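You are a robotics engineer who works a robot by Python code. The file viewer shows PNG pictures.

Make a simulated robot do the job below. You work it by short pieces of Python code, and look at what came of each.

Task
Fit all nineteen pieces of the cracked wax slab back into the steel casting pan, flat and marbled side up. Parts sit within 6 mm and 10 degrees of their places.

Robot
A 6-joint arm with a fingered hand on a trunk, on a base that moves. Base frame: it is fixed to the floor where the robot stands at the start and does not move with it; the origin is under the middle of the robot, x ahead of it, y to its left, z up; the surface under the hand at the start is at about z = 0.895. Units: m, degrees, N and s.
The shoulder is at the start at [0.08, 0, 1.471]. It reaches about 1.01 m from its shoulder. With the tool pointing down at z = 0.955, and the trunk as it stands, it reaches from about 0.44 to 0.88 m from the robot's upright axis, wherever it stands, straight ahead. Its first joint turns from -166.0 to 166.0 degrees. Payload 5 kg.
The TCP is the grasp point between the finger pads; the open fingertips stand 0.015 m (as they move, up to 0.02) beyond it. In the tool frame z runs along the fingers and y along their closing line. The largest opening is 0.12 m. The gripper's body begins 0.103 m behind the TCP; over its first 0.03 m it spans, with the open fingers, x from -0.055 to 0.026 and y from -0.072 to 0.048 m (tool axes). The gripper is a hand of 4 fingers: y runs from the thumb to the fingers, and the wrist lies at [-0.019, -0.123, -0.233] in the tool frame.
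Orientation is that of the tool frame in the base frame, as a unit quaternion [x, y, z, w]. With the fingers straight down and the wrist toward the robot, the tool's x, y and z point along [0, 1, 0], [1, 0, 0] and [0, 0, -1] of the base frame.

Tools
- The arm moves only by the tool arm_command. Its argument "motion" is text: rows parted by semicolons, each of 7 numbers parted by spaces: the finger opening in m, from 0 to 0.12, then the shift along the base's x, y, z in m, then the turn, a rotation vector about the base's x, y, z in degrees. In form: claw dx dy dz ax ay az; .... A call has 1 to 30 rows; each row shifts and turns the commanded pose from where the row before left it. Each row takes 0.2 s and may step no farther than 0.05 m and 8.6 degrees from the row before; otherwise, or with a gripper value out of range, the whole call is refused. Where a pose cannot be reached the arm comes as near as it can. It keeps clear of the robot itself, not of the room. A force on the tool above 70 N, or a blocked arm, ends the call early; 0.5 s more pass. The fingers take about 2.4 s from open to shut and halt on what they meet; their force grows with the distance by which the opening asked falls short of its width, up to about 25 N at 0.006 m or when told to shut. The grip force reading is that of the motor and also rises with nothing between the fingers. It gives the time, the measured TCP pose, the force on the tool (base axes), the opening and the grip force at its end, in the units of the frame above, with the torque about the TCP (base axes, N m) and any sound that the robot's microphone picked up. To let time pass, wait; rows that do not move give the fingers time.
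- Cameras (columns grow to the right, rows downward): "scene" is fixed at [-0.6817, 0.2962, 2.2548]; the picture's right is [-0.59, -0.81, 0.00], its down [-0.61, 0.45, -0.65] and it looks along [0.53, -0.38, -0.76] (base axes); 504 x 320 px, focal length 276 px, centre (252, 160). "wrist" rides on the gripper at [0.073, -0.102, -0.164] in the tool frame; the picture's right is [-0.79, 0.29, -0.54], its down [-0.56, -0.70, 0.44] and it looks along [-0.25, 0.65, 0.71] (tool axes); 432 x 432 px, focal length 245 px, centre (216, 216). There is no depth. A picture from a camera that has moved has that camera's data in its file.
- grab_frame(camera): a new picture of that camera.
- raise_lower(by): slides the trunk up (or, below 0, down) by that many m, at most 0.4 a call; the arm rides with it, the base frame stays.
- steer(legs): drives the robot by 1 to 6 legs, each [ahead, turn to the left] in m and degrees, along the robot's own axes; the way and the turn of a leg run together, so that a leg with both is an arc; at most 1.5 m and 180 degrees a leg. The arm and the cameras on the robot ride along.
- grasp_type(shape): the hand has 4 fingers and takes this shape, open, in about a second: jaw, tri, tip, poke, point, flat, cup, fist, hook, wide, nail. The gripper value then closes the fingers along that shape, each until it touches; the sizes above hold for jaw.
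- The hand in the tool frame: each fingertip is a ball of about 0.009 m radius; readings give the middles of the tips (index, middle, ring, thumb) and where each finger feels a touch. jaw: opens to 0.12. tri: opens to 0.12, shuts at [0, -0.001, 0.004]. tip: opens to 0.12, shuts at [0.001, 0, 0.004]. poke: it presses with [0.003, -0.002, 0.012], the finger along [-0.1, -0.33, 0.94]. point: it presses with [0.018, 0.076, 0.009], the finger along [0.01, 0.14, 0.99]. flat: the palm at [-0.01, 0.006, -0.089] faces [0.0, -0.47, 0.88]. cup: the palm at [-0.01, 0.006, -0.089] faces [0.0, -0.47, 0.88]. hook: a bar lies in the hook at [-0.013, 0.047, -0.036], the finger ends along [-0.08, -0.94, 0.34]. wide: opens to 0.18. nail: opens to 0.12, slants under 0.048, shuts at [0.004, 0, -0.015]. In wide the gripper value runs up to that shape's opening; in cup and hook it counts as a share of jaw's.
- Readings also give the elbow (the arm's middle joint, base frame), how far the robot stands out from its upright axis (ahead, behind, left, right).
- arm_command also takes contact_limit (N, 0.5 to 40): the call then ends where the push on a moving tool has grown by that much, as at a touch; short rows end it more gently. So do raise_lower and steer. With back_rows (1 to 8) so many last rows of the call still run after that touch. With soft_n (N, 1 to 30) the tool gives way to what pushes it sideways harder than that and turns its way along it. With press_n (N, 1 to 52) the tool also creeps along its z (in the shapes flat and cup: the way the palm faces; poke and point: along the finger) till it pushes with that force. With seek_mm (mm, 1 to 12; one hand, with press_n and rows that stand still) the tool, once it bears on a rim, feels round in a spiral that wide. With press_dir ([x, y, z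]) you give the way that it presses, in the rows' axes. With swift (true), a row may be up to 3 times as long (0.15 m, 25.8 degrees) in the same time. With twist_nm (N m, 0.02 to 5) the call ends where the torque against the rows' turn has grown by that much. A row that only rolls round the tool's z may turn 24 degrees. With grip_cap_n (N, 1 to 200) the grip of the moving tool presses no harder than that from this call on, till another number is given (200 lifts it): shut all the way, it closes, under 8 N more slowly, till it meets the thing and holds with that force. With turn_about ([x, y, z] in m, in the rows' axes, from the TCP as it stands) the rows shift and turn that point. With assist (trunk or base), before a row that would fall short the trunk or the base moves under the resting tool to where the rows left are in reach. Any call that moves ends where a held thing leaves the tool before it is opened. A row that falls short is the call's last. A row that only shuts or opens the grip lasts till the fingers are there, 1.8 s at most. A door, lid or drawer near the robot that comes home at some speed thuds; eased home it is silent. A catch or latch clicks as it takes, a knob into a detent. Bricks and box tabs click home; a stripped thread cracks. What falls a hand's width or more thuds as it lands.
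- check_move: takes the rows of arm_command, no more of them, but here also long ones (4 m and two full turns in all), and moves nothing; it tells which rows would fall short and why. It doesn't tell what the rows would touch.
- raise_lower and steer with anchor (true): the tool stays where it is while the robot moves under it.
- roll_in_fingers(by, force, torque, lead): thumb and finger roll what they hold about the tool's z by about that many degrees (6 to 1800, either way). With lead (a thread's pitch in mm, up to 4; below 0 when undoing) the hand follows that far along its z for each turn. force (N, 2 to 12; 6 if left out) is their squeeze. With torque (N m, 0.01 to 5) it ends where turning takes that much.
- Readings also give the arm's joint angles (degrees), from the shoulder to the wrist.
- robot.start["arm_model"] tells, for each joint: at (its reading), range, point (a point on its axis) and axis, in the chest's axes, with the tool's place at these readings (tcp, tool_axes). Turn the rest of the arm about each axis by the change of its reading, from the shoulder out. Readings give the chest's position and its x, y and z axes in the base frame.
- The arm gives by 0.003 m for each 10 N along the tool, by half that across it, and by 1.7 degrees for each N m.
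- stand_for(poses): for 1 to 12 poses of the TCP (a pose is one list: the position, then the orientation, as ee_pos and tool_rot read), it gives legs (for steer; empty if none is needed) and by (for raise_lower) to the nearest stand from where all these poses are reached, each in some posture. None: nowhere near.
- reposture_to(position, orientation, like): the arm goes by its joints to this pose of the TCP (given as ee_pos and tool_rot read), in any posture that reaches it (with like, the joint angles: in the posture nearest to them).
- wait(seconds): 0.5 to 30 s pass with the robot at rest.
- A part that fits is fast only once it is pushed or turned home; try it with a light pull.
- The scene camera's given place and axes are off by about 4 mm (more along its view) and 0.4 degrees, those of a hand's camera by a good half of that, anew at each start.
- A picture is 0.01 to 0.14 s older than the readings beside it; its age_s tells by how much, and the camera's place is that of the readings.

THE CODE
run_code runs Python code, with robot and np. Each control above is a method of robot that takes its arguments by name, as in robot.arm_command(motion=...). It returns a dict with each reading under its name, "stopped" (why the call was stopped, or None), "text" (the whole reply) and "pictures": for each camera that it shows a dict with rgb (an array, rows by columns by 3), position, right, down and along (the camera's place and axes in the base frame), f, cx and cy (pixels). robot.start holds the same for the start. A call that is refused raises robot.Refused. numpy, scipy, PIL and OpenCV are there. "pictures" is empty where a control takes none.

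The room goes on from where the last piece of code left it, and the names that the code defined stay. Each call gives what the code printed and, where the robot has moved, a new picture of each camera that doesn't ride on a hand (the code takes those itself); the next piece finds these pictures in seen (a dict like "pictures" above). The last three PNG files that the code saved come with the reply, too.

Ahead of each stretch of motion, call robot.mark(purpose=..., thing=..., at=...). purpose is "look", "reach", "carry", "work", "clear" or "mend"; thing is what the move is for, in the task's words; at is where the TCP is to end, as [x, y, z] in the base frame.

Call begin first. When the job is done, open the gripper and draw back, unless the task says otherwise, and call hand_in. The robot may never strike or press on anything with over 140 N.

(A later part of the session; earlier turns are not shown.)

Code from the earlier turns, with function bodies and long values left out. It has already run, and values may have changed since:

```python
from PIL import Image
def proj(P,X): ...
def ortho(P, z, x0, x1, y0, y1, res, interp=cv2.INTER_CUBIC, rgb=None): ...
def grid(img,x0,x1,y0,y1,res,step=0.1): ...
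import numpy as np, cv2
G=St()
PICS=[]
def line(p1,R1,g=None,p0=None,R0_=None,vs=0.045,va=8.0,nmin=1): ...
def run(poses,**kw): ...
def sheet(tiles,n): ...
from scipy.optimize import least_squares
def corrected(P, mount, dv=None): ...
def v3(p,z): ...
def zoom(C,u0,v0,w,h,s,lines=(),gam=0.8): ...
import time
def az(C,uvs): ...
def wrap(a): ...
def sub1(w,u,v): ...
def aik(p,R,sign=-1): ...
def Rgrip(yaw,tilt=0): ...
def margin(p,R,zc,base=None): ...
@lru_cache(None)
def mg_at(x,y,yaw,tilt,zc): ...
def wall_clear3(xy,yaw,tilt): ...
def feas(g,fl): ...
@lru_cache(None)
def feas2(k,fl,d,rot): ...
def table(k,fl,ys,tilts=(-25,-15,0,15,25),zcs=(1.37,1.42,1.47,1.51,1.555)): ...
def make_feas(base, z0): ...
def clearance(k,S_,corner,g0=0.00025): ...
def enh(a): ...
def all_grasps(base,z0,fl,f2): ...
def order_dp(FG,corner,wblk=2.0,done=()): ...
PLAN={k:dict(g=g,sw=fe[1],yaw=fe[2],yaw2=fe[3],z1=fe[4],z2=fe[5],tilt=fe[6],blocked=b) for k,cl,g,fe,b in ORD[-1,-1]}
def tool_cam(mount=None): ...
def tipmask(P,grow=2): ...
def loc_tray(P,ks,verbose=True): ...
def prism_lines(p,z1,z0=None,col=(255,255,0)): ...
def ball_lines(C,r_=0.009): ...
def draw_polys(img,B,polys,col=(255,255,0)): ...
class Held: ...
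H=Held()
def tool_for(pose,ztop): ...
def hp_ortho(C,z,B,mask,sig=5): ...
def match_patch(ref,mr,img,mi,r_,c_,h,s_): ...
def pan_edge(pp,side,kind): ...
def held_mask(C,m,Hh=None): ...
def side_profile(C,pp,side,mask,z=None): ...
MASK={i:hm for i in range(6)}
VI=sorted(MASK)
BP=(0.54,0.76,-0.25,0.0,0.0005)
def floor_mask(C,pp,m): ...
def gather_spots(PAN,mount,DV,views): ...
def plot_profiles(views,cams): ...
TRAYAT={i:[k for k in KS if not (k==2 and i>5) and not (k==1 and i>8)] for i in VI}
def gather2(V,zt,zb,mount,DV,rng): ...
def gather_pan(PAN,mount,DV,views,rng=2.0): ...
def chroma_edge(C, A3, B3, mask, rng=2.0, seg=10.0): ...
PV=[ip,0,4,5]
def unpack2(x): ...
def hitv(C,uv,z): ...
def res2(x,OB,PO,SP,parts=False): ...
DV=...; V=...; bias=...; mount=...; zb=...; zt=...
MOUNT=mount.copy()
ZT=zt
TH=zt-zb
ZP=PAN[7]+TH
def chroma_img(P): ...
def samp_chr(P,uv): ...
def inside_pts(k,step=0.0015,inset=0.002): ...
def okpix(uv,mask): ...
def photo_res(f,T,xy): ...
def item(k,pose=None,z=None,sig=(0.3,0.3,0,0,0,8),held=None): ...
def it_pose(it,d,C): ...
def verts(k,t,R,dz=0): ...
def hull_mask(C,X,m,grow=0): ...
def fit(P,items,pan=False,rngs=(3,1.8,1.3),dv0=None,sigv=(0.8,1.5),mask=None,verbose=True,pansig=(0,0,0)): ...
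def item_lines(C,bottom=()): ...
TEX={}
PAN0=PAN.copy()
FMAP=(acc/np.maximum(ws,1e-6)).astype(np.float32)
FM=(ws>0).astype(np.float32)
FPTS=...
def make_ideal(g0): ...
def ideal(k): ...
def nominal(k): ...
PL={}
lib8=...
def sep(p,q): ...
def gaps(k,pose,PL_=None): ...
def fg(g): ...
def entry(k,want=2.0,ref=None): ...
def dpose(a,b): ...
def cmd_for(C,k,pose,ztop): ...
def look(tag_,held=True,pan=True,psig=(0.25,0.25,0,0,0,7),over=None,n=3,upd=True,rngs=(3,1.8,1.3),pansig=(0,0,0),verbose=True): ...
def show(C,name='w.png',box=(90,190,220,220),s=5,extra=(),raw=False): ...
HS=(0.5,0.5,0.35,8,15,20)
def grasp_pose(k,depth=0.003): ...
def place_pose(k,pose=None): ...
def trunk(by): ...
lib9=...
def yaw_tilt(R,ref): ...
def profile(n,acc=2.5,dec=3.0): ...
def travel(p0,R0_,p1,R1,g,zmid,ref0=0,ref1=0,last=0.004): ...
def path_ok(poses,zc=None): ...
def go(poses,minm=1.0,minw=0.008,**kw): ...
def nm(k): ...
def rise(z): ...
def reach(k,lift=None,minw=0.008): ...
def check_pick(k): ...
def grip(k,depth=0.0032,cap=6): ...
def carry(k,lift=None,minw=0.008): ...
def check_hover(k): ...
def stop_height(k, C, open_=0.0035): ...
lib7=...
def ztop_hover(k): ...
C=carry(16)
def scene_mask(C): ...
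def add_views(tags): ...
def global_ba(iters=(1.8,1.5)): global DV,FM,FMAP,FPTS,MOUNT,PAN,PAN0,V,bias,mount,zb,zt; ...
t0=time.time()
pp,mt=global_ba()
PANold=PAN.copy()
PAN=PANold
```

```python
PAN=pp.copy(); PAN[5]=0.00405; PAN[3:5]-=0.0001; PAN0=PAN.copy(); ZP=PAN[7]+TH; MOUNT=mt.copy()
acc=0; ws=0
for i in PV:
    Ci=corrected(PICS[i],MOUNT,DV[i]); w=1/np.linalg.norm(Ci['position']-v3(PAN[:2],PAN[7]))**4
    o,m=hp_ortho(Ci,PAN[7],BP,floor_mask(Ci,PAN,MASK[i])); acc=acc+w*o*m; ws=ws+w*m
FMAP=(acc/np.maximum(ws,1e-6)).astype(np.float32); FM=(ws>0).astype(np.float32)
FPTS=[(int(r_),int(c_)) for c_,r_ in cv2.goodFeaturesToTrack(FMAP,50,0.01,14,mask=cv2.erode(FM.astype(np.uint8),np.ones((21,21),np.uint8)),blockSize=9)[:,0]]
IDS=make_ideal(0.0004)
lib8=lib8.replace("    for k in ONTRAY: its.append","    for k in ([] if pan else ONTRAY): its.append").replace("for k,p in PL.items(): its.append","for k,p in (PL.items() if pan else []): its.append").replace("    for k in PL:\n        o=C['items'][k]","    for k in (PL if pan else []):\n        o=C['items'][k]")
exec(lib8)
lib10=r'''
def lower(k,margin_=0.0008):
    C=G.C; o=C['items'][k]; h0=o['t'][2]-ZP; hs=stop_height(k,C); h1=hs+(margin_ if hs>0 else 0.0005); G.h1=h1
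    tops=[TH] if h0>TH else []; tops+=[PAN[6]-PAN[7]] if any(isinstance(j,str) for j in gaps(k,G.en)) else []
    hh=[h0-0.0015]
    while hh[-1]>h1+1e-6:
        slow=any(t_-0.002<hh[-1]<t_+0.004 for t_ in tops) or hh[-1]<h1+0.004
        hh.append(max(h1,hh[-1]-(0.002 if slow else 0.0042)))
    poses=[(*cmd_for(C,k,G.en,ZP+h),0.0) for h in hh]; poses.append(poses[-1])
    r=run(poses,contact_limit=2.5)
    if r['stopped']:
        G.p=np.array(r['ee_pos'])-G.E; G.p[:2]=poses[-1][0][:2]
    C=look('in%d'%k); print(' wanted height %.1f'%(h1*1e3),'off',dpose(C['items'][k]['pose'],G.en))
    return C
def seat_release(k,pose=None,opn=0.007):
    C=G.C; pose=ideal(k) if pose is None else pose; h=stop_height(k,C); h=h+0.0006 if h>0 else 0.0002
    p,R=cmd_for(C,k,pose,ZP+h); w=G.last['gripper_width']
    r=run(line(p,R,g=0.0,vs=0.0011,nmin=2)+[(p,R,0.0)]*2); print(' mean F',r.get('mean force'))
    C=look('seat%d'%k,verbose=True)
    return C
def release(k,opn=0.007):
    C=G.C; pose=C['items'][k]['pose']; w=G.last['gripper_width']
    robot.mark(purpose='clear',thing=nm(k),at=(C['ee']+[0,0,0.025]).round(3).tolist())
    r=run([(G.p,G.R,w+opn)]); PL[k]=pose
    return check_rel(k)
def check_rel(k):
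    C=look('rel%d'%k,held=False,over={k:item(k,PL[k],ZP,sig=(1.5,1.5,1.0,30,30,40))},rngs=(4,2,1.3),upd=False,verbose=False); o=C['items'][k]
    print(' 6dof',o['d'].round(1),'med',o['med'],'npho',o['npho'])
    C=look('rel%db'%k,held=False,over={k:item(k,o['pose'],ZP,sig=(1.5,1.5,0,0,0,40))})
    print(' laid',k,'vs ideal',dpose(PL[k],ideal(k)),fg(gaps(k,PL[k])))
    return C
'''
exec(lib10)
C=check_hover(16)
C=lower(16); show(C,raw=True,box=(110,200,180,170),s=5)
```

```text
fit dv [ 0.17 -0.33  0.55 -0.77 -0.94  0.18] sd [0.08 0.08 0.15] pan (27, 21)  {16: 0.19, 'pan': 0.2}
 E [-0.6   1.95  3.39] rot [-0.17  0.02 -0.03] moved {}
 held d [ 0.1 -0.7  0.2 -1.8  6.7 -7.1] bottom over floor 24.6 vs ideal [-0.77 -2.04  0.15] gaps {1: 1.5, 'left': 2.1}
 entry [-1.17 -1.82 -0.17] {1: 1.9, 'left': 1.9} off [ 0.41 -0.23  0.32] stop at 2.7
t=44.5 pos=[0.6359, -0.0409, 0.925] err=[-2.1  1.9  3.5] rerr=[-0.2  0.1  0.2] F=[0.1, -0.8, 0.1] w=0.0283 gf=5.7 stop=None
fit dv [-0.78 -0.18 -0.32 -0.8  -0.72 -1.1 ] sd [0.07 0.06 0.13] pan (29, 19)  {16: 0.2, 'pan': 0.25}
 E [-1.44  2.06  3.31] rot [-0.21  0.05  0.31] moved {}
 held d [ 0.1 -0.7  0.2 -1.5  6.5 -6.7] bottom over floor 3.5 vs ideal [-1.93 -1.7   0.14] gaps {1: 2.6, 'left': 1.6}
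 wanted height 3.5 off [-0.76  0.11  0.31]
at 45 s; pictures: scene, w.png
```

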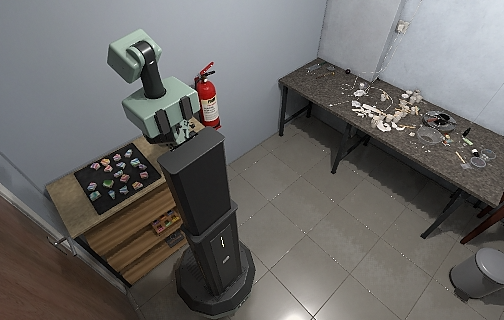

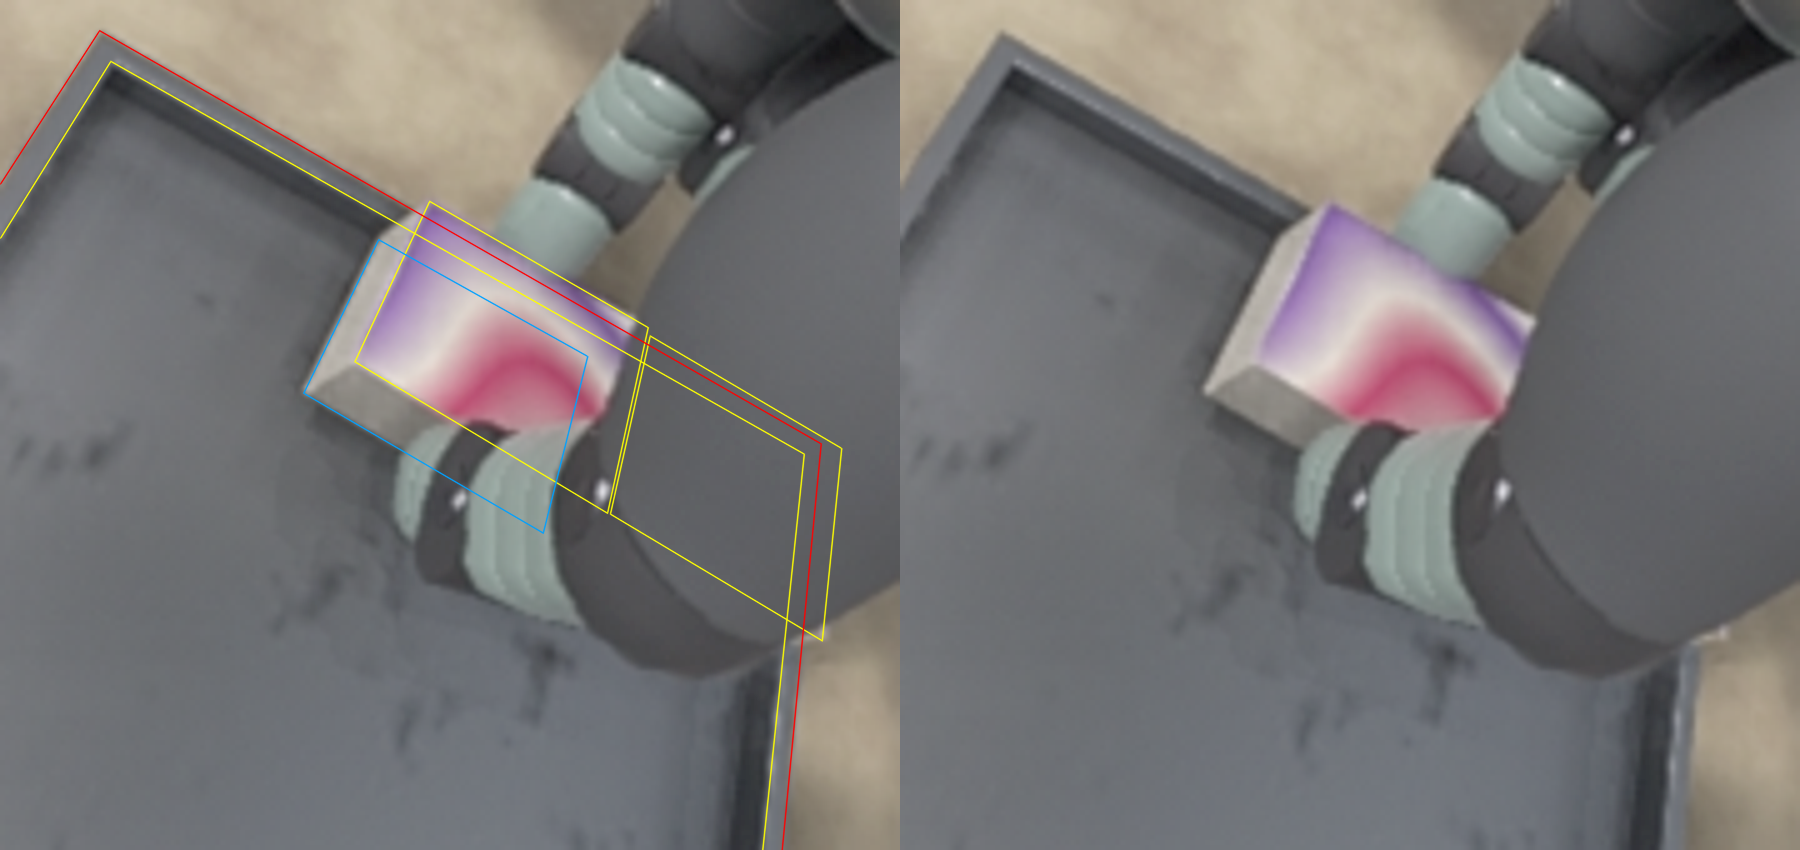

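```python
C=seat_release(16)
o=C['items'][16]; d=dpose(o['pose'],ideal(16))
if np.abs(d[:2]).max()<0.45 and abs(d[2])<0.8: C=release(16)
show(C,raw=True,box=(110,200,180,170),s=5)
```

```text
t=45.6 pos=[0.6379, -0.0391, 0.9253] err=[-2.1  2.   3.9] rerr=[-0.2 -0.   0.3] F=[-0.1, 0.0, 0.1] w=0.0283 gf=6.0 stop=None
 mean F [-0.04, 0.22, 0.14]
fit dv [-1.29 -0.98  0.22 -1.03 -0.78 -0.6 ] sd [0.07 0.06 0.13] pan (28, 19)  {16: 0.21, 'pan': 0.28}
 E [-0.93  2.01  3.79] rot [-0.19  0.    0.43] moved {}
 held d [ 0.1 -0.7  0.2 -1.5  7.2 -6.3] bottom over floor 3.8 vs ideal [ 0.59 -0.05  0.1 ] gaps {1: -0.1, 'left': 0.3}
at 46 s; pictures: scene, w.png
```

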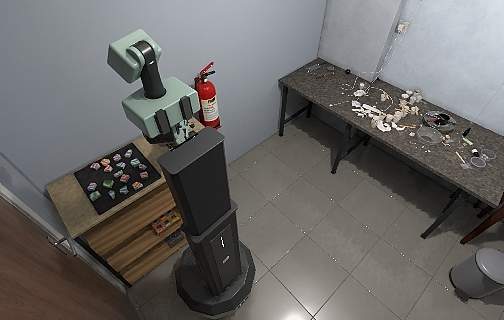

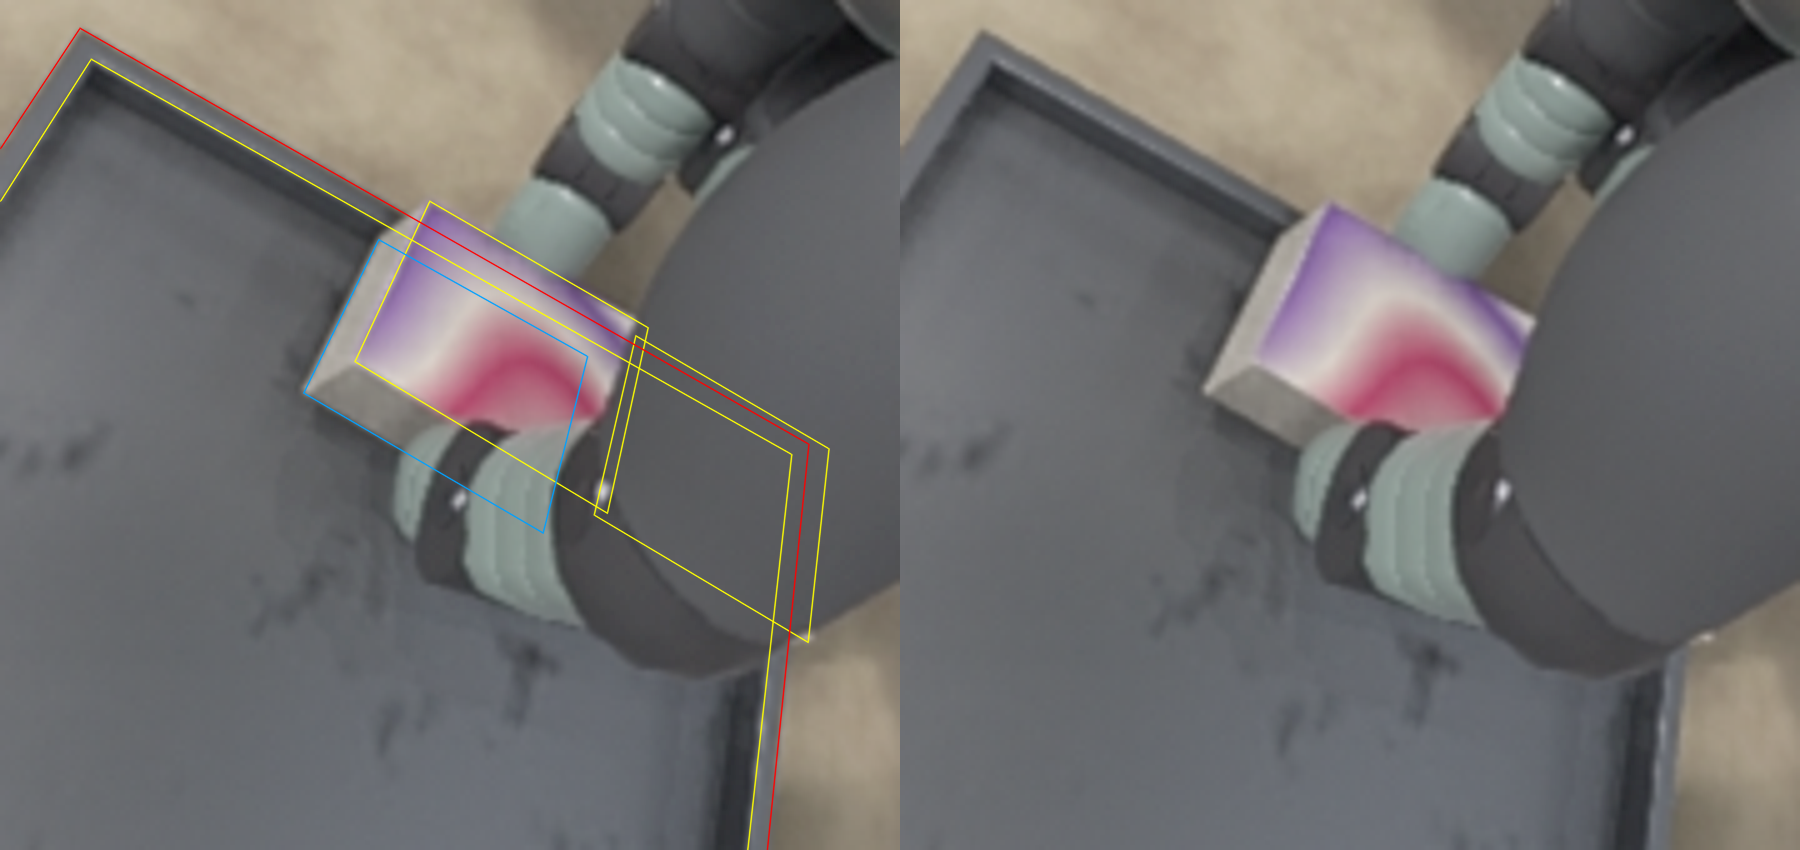

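```python
lib9=lib9.replace("def travel(p0,R0_,p1,R1,g,zmid,ref0=0,ref1=0,last=0.004)","def travel(p0,R0_,p1,R1,g,zmid,ref0=0,ref1=0,last=0.009)").replace("return out+[(p1+[0,0,last*0.25],R1,g),(p1,R1,g)]","return out+[(p1+[0,0,last*0.45],R1,g),(p1+[0,0,last*0.12],R1,g),(p1,R1,g)]").replace("+0.005+TH","+0.006+TH")
exec(lib9)
lib8=lib8.replace("dR=Rz(wrap(np.degrees(pose[2]-o['pose'][2])))","da=wrap(np.degrees(pose[2]-o['pose'][2])); dR=Rz(da if abs(da)>0.6 else 0)"); exec(lib8)
C=release(16); show(C,'s.png',raw=True,box=(110,200,180,170),s=4)
o=C['items'][16]
assert np.abs(dpose(PL[16],ideal(16))).max()<1.5
C=reach(13); show(C,raw=True,box=(110,210,170,160),s=4,extra=ball_lines(C))
```

```text
t=47.1 pos=[0.6379, -0.0392, 0.9253] err=[-2.1  1.9  3.9] rerr=[-0.2 -0.   0.3] F=[0.6, 0.6, 0.1] w=0.0348 gf=0.2 stop=None
 6dof [ 0.5  0.3  0.2 13.2 -1.6 -6.7] med 0.19 npho 415
fit dv [-1.31 -0.9   0.24 -1.23 -0.69 -0.76] sd [0.07 0.06 0.13] pan (30, 18)  {16: 0.19, 'pan': 0.29}
 E [-0.93  1.89  3.81] rot [-0.2   0.    0.42] moved {16: [0.55, 0.42, -0.2]}
 laid 16 vs ideal [ 1.15  0.37 -0.1 ] {1: -0.7, 'left': 0.1}
t=50.8 pos=[0.6061, 0.3312, 0.9446] err=[-1.   3.1  3.9] rerr=[-0.2  0.2  0.2] F=[-0.7, 0.9, 0.4] w=0.0532 gf=0.1 stop=None
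fit dv [-0.41 -0.33  0.64  0.11 -1.57  0.91] sd [0.05 0.05 0.07] pan (0, 0)  {2: 0.37, 6: 0.19, 7: 0.18, 8: 0.53, 10: 0.12, 11: 0.29, 13: 0.34, 15: 0.26, 18: 0.19, 19: 0.62}
 E [-0.91  1.87  3.74] rot [0.02 0.14 0.07] moved {}
 target True 0.34 552 [-0.03 -0.06  0.    0.    0.    2.52]
at 51 s; pictures: scene, s.png, w.png
```

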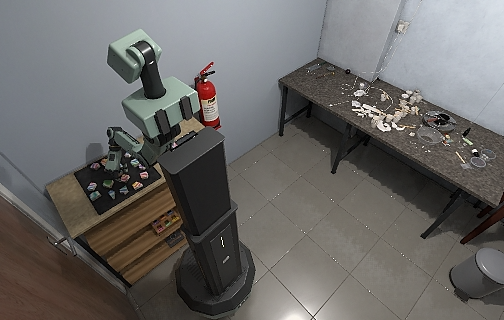

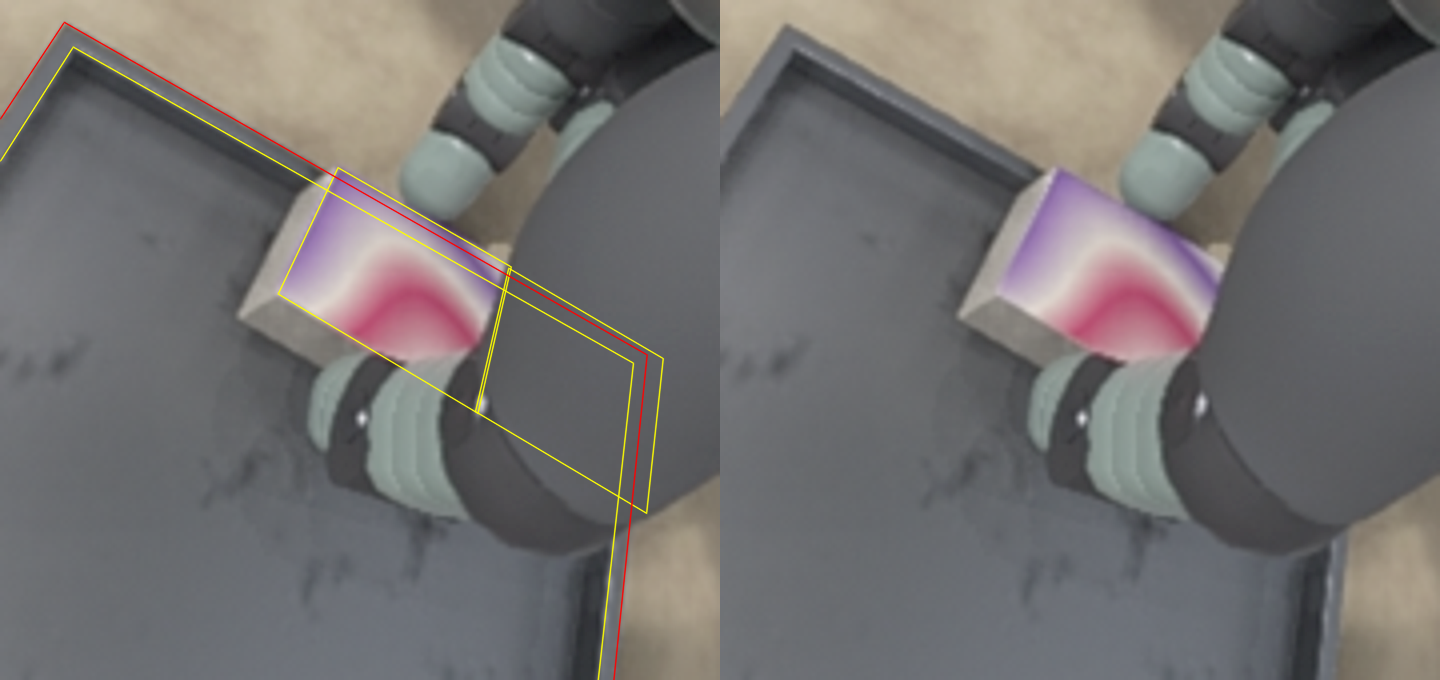

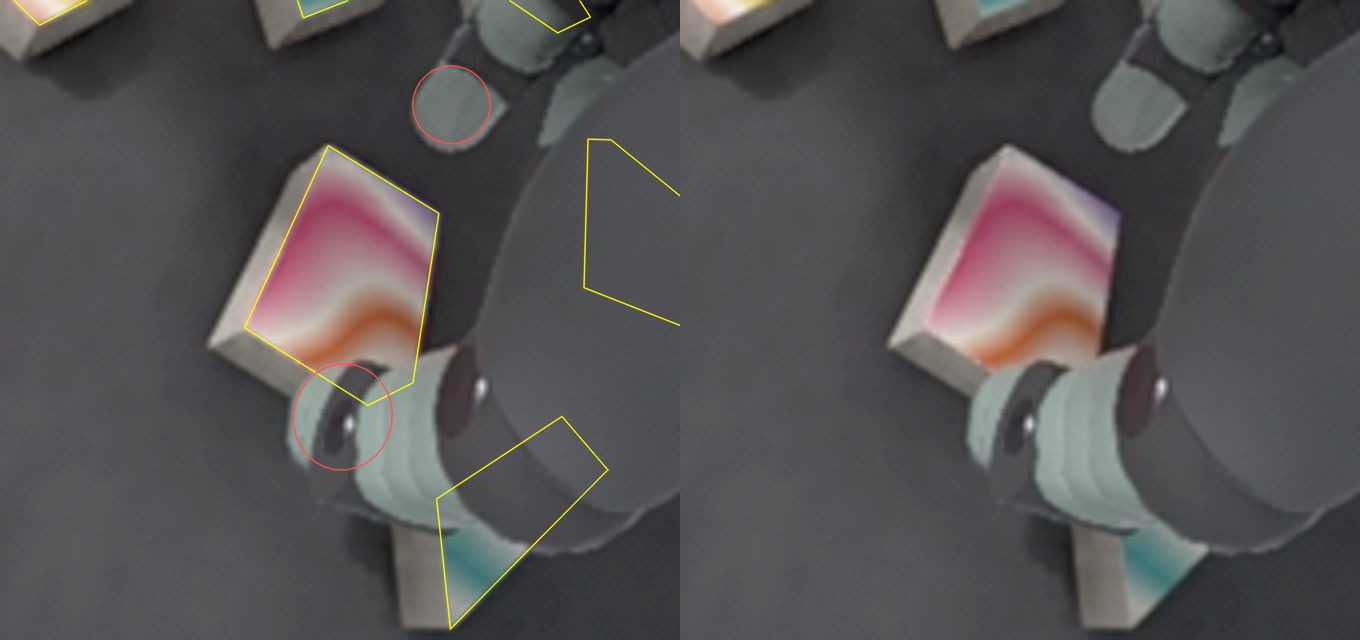

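```python
C=grip(13,depth=0.0028)
C=carry(13); show(C,raw=True,box=(90,200,190,200),s=4)
```

```text
t=52.8 pos=[0.6057, 0.3312, 0.9199] err=[-1.3  3.1  2.9] rerr=[-0.   0.1  0.1] F=[0.5, 0.1, 1.6] w=0.0442 gf=6.3 stop=None
 touch [[-0.0002, 0.0234, 0.0045], None, None, [-0.0001, -0.0246, 0.003]]
fit dv [-2.47 -0.34 -0.52  0.04  0.37 -0.95] sd [0.04 0.05 0.06] pan (0, 0)  {13: 0.31, 2: 0.28, 6: 0.16, 7: 0.14, 8: 0.54, 10: 0.2, 11: 0.29, 15: 0.25, 18: 0.2, 19: 0.66}
 grip: moved [ 0.21 -0.4   0.01 -1.38  2.52 -0.68] E [-0.9   2.16  3.44] depth 3.1 w 44.2/48.7 npho 443
 entry [-1.48 -2.54 -0.23] {1: 1.9, 16: 2.6, 'far': 1.9}
t=57.8 pos=[0.691, -0.0717, 0.9488] err=[-0.1  2.3  5.5] rerr=[0.1 0.3 0.1] F=[-0.8, -0.7, -1.1] w=0.0437 gf=5.9 stop=None
fit dv [ 0.71  0.44  1.27 -1.27  0.5   0.96] sd [0.1  0.09 0.2 ] pan (20, 18)  {13: 0.35, 1: 0.24, 16: 0.26, 'pan': 0.21}
 E [0.96 1.44 3.84] rot [-0.05  0.27  0.04] moved {16: [-0.15, -0.71, -0.07]}
 held d [-0.1  0.4 -0.2 -3.4  8.2  4.4] bottom over floor 25.3 vs ideal [ 0.75 -3.34 -0.44] gaps {1: 3.1, 16: 2.8, 'far': -0.2}
 entry [-1.42 -2.54 -0.01] {1: 1.9, 16: 2.0, 'far': 1.9} off [ 2.17 -0.8  -0.43] stop at 2.7
at 58 s; pictures: scene, w.png
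```

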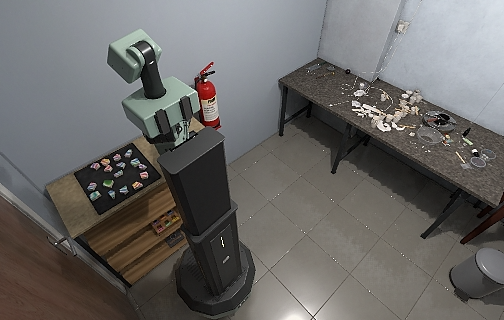

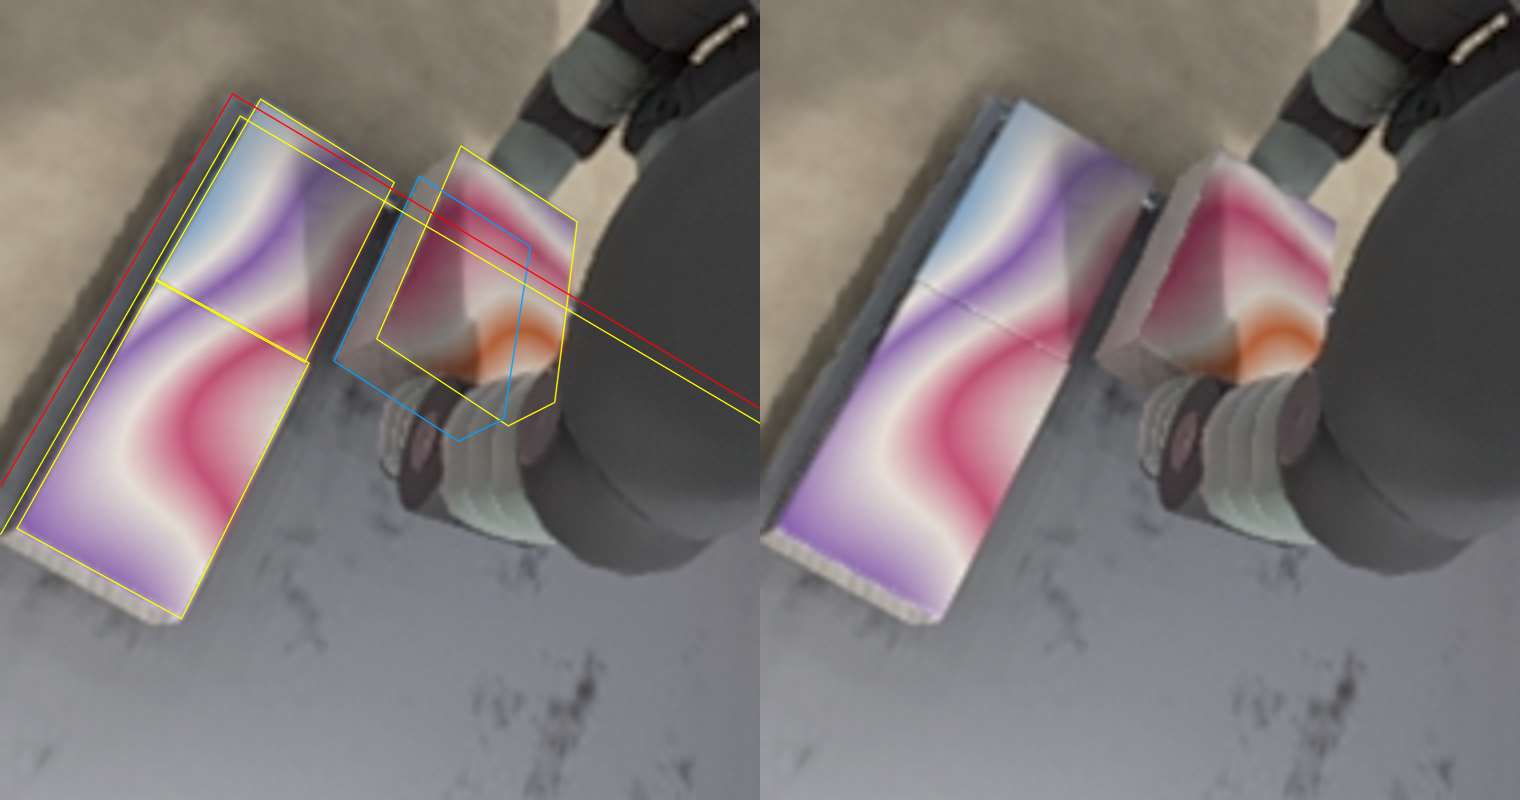

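```python
def pic(t_): return [P for P in PICS if P['tag']==t_][-1]
for dz in (0,0.0005,0.001):
    print('dz',dz)
    for t_,ks,hd in (('rel1',[1],0),('out1',[1],0),('rel16b',[16,1],0),('over13',[1,16],1)):
        its=[item(k,PL[k],ZP+dz,sig=(2,2,0,0,0,40)) for k in ks]+([item(13,held=H,sig=HS)] if hd else [])
        Cc=fit(pic(t_),its,pan=True,verbose=False)
        print('  ',t_,{k:dpose(Cc['items'][k]['pose'],ideal(k)).tolist() for k in ks if Cc['items'][k]['npho']>80},Cc['dv'].round(2))
```

```text
dz 0
   rel1 {1: [0.78, -0.73, -0.76]} [-0.52  0.85  0.72 -0.25  0.28 -0.48]
   out1 {1: [0.33, -0.68, -0.83]} [-0.57  1.49 -0.25  0.5   0.15 -0.2 ]
   rel16b {16: [1.14, 0.37, -0.1]} [-1.31 -0.9   0.24 -1.23 -0.69 -0.76]
   over13 {1: [0.42, -0.48, -0.68], 16: [0.98, -0.42, -0.2]} [ 0.7   0.4   1.34 -0.71  0.29  0.87]
dz 0.0005
   rel1 {1: [0.52, -0.56, -0.77]} [-0.52  0.85  0.73 -0.22  0.28 -0.49]
   out1 {1: [0.12, -0.56, -0.84]} [-0.58  1.49 -0.21  0.62  0.11 -0.19]
   rel16b {16: [0.99, 0.05, -0.2]} [-1.31 -0.9   0.24 -1.17 -0.69 -0.75]
   over13 {1: [0.12, -0.4, -0.75], 16: [0.89, -0.32, -0.27]} [ 0.69  0.4   1.4  -0.44  0.24  0.91]
dz 0.001
   rel1 {1: [0.26, -0.39, -0.78]} [-0.53  0.85  0.74 -0.19  0.27 -0.49]
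   out1 {1: [-0.1, -0.44, -0.86]} [-0.59  1.48 -0.17  0.75  0.07 -0.18]
   rel16b {16: [0.84, -0.26, -0.29]} [-1.31 -0.9   0.25 -1.1  -0.69 -0.74]
   over13 {1: [-0.15, -0.35, -0.76], 16: [0.8, -0.22, -0.34]} [ 0.69  0.39  1.45 -0.18  0.17  0.92]
at 58 s; pictures: none, as the robot has not moved
```

```python
ZP=0.9213; TH=0.019; ZF=ZP-TH
lib9=lib9.replace("obs=[(drim,PAN[6]-PAN[7])]","obs=[(drim,PAN[6]-ZF)]"); exec(lib9)
lib10=lib10.replace("tops+=[PAN[6]-PAN[7]]","tops+=[PAN[6]-ZF]").replace("hh=[h0-0.0015]","hh=[h0-0.0005,h0-0.0015] if np.abs(dpose(o['pose'],G.en)).max()>1 else [h0-0.0015]"); exec(lib10)
C=look('over13',psig=(1,1,0,0,0,20)); C=check_hover(13)
C=lower(13); assert not G.last['stopped']
C=seat_release(13)
show(C,raw=True,box=(90,200,190,200),s=4)
```

```text
fit dv [ 0.69  0.39  1.45 -0.18  0.19  0.91] sd [0.1  0.11 0.21] pan (19, 18)  {13: 0.33, 1: 0.22, 16: 0.26, 'pan': 0.17}
 E [0.93 1.39 4.01] rot [0.01 0.25 0.03] moved {1: [-0.44, 0.12, -0.01]}
 held d [-0.1  0.4 -0.2 -3.3  5.7  4.9] bottom over floor 24.6 vs ideal [ 0.75 -3.41 -0.47] gaps {1: 3.3, 16: 2.9, 'far': -0.2}
fit dv [ 0.69  0.4   1.42 -0.31  0.25  0.9 ] sd [0.1 0.1 0.2] pan (19, 18)  {13: 0.31, 1: 0.23, 16: 0.26, 'pan': 0.18}
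 E [0.93 1.39 3.99] rot [0.01 0.26 0.03] moved {}
 held d [-0.2  0.4 -0.2 -3.1  5.5  4.7] bottom over floor 24.5 vs ideal [ 0.74 -3.41 -0.46] gaps {1: 3.3, 16: 2.9, 'far': -0.2}
 entry [-1.38 -2.45  0.12] {1: 1.9, 16: 2.0, 'far': 1.9} off [ 2.12 -0.96 -0.58] stop at 1.8
t=60.0 pos=[0.6894, -0.0704, 0.9255] err=[0.4 2.8 4.1] rerr=[0.2 0.3 0.1] F=[-0.1, 0.0, -0.5] w=0.0437 gf=5.9 stop=None
fit dv [ 0.24  1.02  0.48  0.06  0.27 -1.16] sd [0.08 0.08 0.17] pan (22, 18)  {13: 0.32, 1: 0.24, 16: 0.24, 'pan': 0.15}
 E [0.6  1.67 4.09] rot [0.03 0.19 0.13] moved {}
 held d [ 0.1  0.3 -0.1 -1.5 -5.3 -4.5] bottom over floor 2.7 vs ideal [-1.77 -2.06  0.17] gaps {1: 1.5, 16: 1.6, 'far': 2.3}
 wanted height 2.6 off [-0.39  0.39  0.05]
t=61.1 pos=[0.6901, -0.07, 0.9254] err=[-0.7  1.1  4.3] rerr=[0.2 0.3 0.1] F=[-0.4, 0.3, -0.1] w=0.0437 gf=6.1 stop=None
 mean F [0.15, 0.22, -0.38]
fit dv [-0.79  0.81 -1.12  0.94  0.6   0.76] sd [0.08 0.08 0.18] pan (21, 18)  {13: 0.34, 1: 0.26, 16: 0.25, 'pan': 0.14}
 E [0.42 1.65 3.68] rot [0.02 0.17 0.07] moved {}
 held d [ 0.   0.3 -0.2 -1.1 -4.2 -4.1] bottom over floor 1.9 vs ideal [-0.16  0.    0.09] gaps {1: -0.5, 16: -0.2, 'far': 0.3}
at 61 s; pictures: scene, w.png
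```

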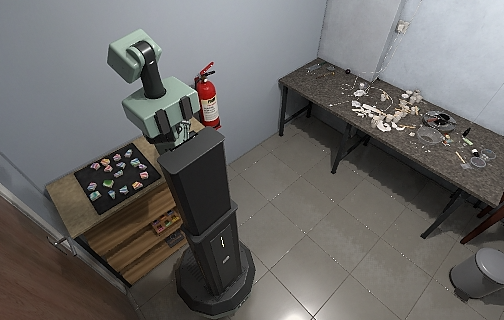

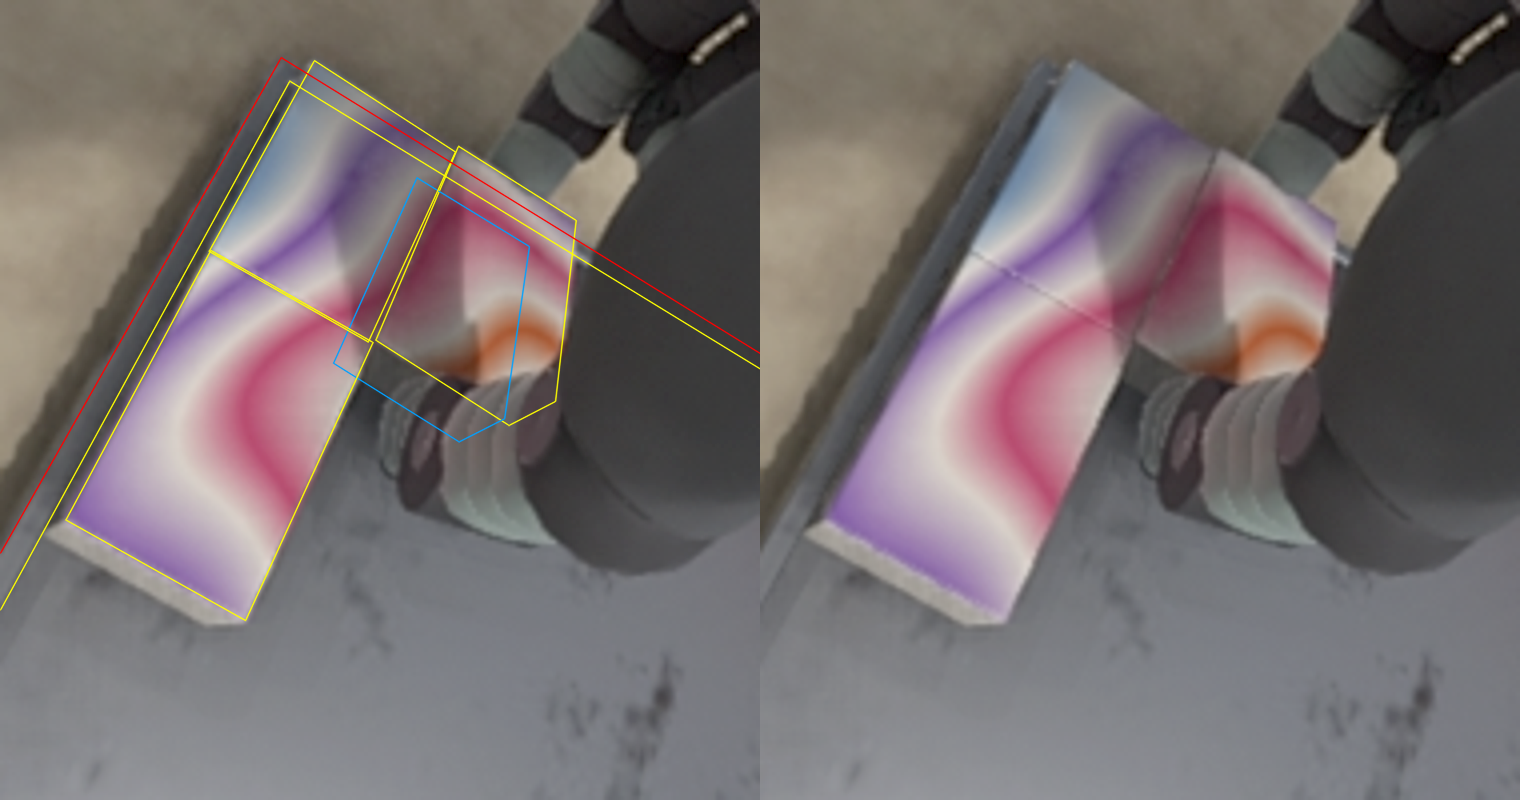

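```python
C=release(13); show(C,'s.png',raw=True,box=(90,200,190,200),s=3)
assert np.abs(dpose(PL[13],ideal(13))).max()<1.5
C=reach(19); show(C,raw=False,box=(110,210,170,160),s=4,extra=ball_lines(C))
```

```text
t=62.4 pos=[0.6902, -0.07, 0.9256] err=[-0.6  1.1  4.5] rerr=[0.2 0.3 0.1] F=[-0.9, 0.5, -0.4] w=0.0508 gf=0.0 stop=None
 6dof [ 0.1 -0.1  0.5 -7.7 -3.2  4.2] med 0.31 npho 510
fit dv [-0.72  0.73 -1.13  0.72  0.92  0.64] sd [0.08 0.09 0.17] pan (21, 17)  {1: 0.23, 16: 0.25, 13: 0.32, 'pan': 0.13}
 E [0.52 1.58 3.79] rot [0.01 0.17 0.06] moved {13: [0.46, -0.29, 0.55]}
 laid 13 vs ideal [ 0.3  -0.29  0.63] {1: -0.4, 16: 0.3, 'far': -0.0}
t=66.2 pos=[0.5143, 0.2899, 0.9454] err=[0.7 1.6 4.7] rerr=[-0.2  0.1  0. ] F=[0.2, -0.1, 0.2] w=0.0446 gf=0.0 stop=None
fit dv [-1.52  0.91 -0.98  0.35  2.07 -0.28] sd [0.16 0.11 0.23] pan (0, 0)  {2: 1.12, 3: 0.61, 4: 1.32, 6: 0.58, 7: 0.76, 9: 0.32, 10: 0.22, 12: 0.31, 14: 0.11, 17: 0.1, 18: 0.14, 19: 0.62}
 E [0.46 1.45 4.42] rot [-0.17  0.04  0.08] moved {}
 target True 0.62 408 [ 0.02 -0.04  0.    0.    0.   -0.76]
at 66 s; pictures: scene, s.png, w.png
```

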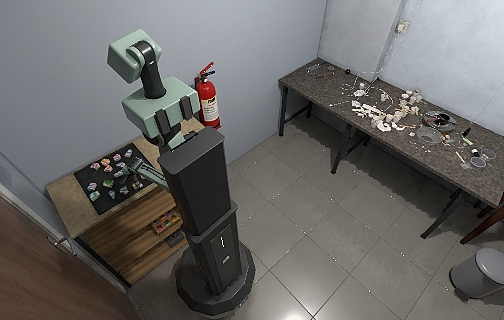

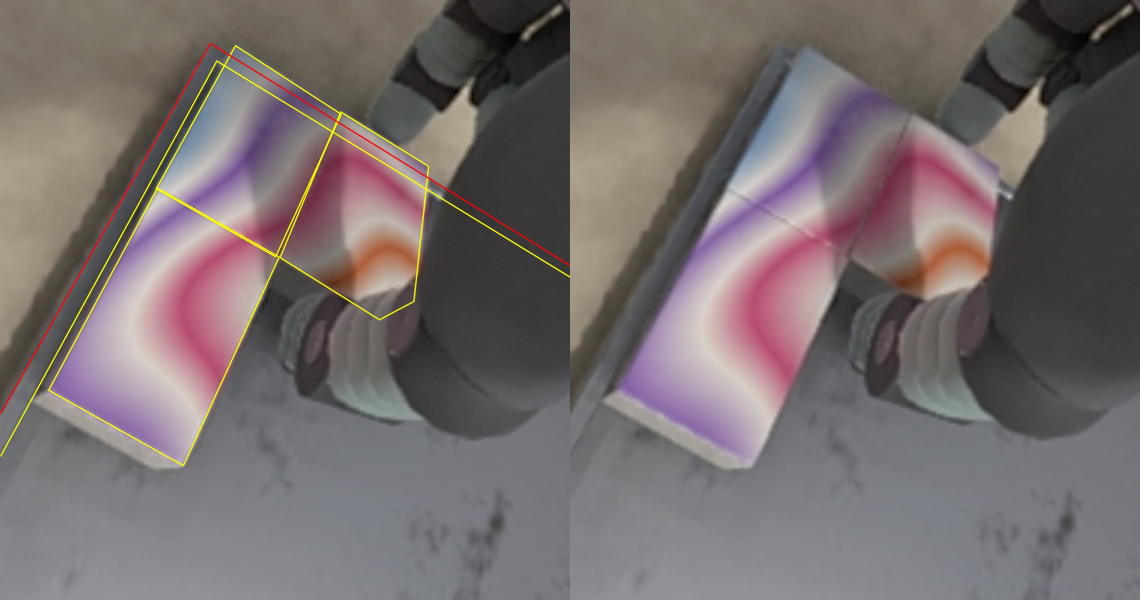

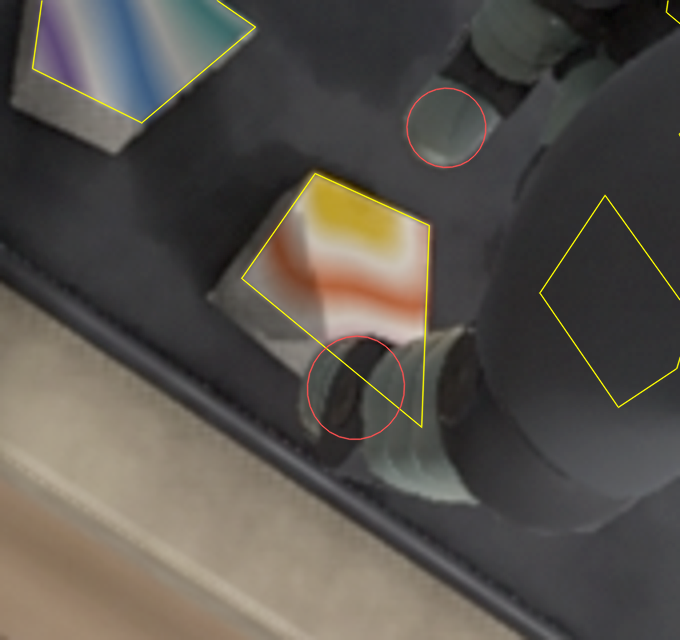

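```python
def enh(a): return (255*np.clip(a/130.,0,1)**0.7).astype(np.uint8)
B=(0.455,0.505,0.29,0.35,0.0001); t=[]
C2=corrected(PICS[2],MOUNT,DV[2]); C9=corrected(PICS[9],MOUNT,DV[9])
for z in (0.900,0.906):
    for Cc in (C,C2,pic('hover13')['C']):
        t.append(grid(enh(ortho(Cc,z,*B))[:500,:600],*B,step=0.01)); 
print(C['position'],C2['position'],pic('hover13')['C']['position'])
p,R=grasp_pose(19,0.0028); print([ (p+R@np.array(tp)).round(4) for tp in np.array(G.last['fingertips'])[[0,3]]])
Image.fromarray(sheet(t,3)).save('w.png')
```

```text
[0.40207705 0.3425906  1.10865354] [0.55993359 0.45931432 1.18703028] [0.61948228 0.20692698 1.10793751]
[array([0.5441, 0.2958, 0.9163]), array([0.4824, 0.2837, 0.9172])]
at 66 s; pictures: w.png
```

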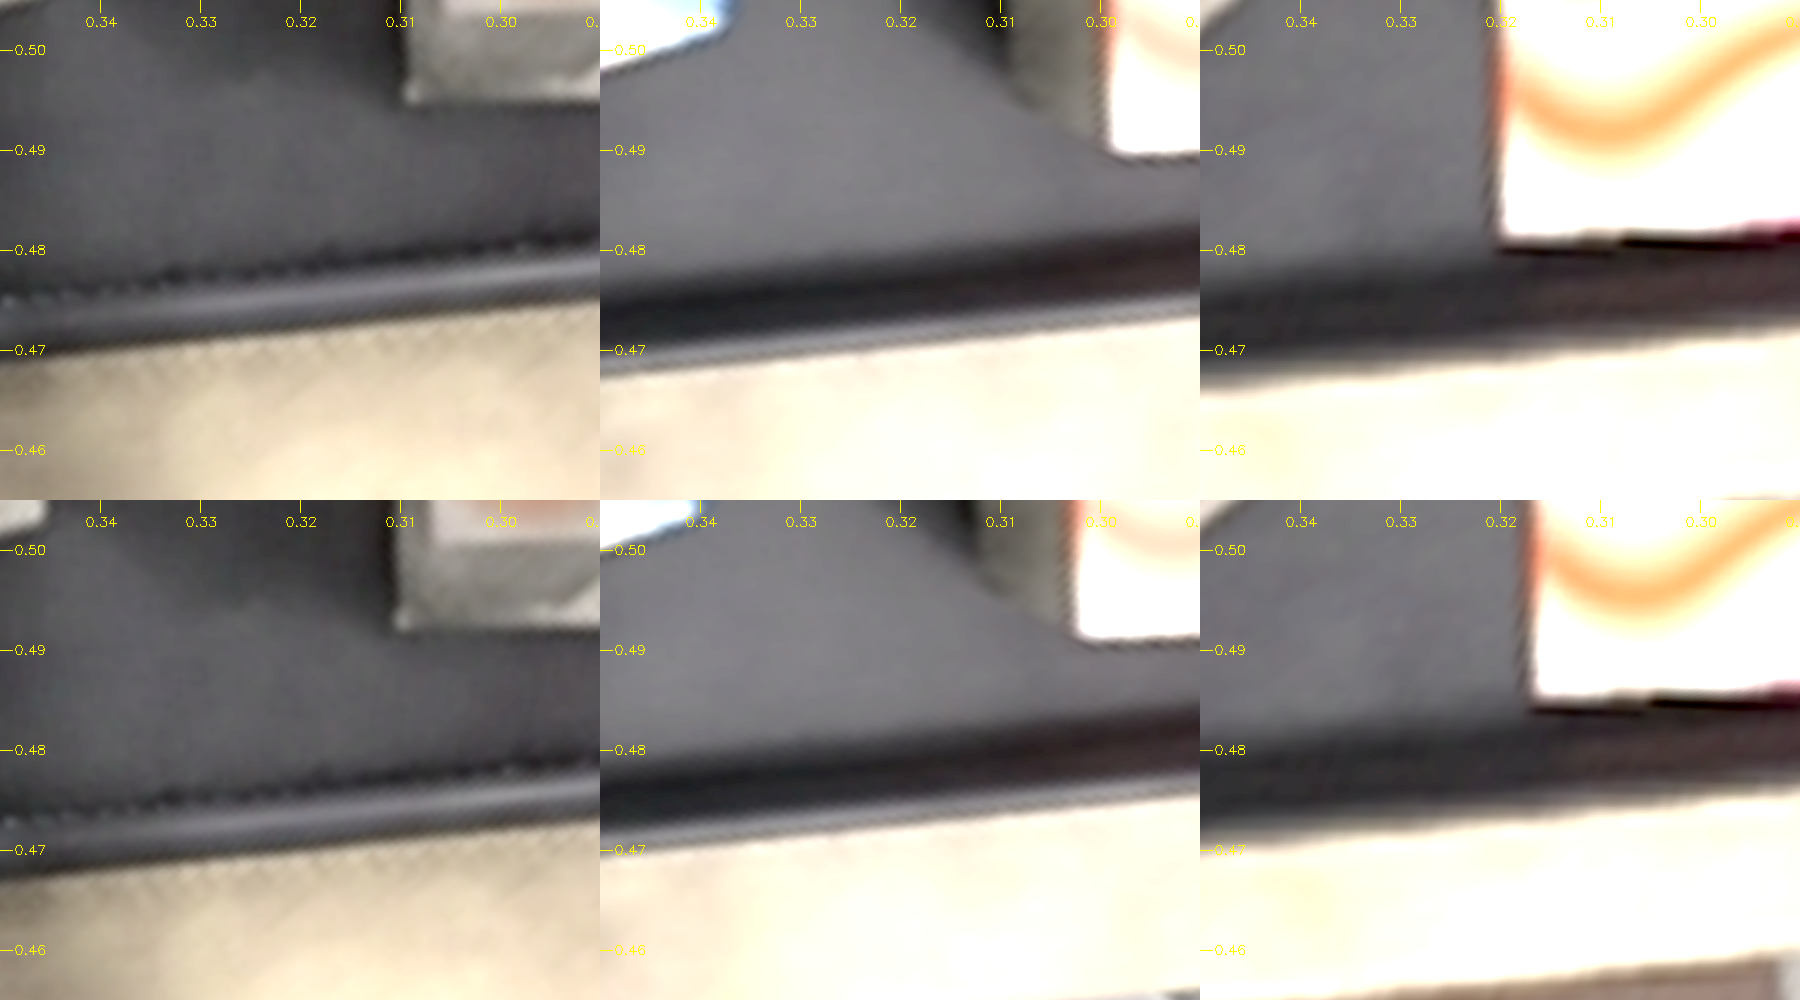

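```python
def refresh(k,C):
    o=C['items'][k]; xy,T=TEX[k]; uv=proj(C,np.c_[xy,0*xy[:,0]]@o['R'].T+o['t']); ok=okpix(uv,tipmask(C,3)); f_=samp_chr(C,uv)
    if ok.mean()<0.5: return
    A_=np.c_[T,T**2,T[:,0]*T[:,1],np.ones(len(T))]; lam=np.diag([0.01,0.01,0.3,0.3,0.3,0.001]); pr=np.zeros((6,2)); pr[0,0]=pr[1,1]=1
    co=np.linalg.solve(A_[ok].T@A_[ok]+lam,A_[ok].T@f_[ok]+lam@pr); Tn=A_@co
    Tn[ok]=0.35*Tn[ok]+0.65*f_[ok]; TEX[k]=(xy,Tn)
lib9=lib9.replace("assert o['seen'] and o['med']<0.45 and o['npho']>60","assert o['seen'] and o['med']<0.8 and o['npho']>60 and np.abs(o['d'][:2]).max()<1.5; refresh(k,C)"); exec(lib9)
refresh(13,pic('hover13')['C'])
C=grip(19,depth=0.0028)
C=carry(19); show(C,raw=True,box=(90,180,190,220),s=4)
```

```text
t=68.7 pos=[0.513, 0.29, 0.9211] err=[-0.6  1.6  4.8] rerr=[-0.1  0.2  0.1] F=[-0.8, 0.0, 3.0] w=0.0320 gf=5.8 stop=None
 touch [[0.0009, 0.0165, 0.005], None, None, [-0.001, -0.0208, 0.003]]
fit dv [-0.18 -0.12 -1.43 -0.98  1.54  0.94] sd [0.16 0.11 0.21] pan (0, 0)  {19: 0.19, 2: 1.27, 3: 0.71, 4: 1.28, 6: 0.61, 7: 0.76, 9: 0.35, 10: 0.23, 12: 0.28, 14: 0.11, 17: 0.1, 18: 0.14}
 grip: moved [-2.05 -0.89 -0.01  0.11 -1.09  4.09] E [0.3  0.95 4.85] depth 2.4 w 32.0/37.2 npho 322
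 entry [-1.16 -2.   -0.17] {1: 2.8, 16: 1.9, 13: 1.9}
t=73.2 pos=[0.6447, -0.0784, 0.9479] err=[-0.7  1.5  4. ] rerr=[-0.   0.1 -0. ] F=[0.5, -0.7, 0.5] w=0.0340 gf=3.0 stop=None
fit dv [-0.79 -0.82 -0.18  0.   -0.28  0.17] sd [0.11 0.16 0.2 ] pan (16, 3)  {19: 0.29, 1: 0.3, 16: 0.38, 13: 0.91, 'pan': 0.24}
 E [-0.57  0.73  2.98] rot [-0.17  0.24  0.04] moved {}
 held d [-0.   0.4 -0.   2.5  6.6 13.9] bottom over floor 23.1 vs ideal [-1.94 -2.64 -0.91] gaps {1: 3.6, 16: 2.2, 13: 2.4}
 entry [-1.29 -2.05 -0.15] {1: 2.8, 16: 1.9, 13: 1.9} off [-0.65 -0.58 -0.77] stop at 10.7
at 73 s; pictures: scene, w.png
```

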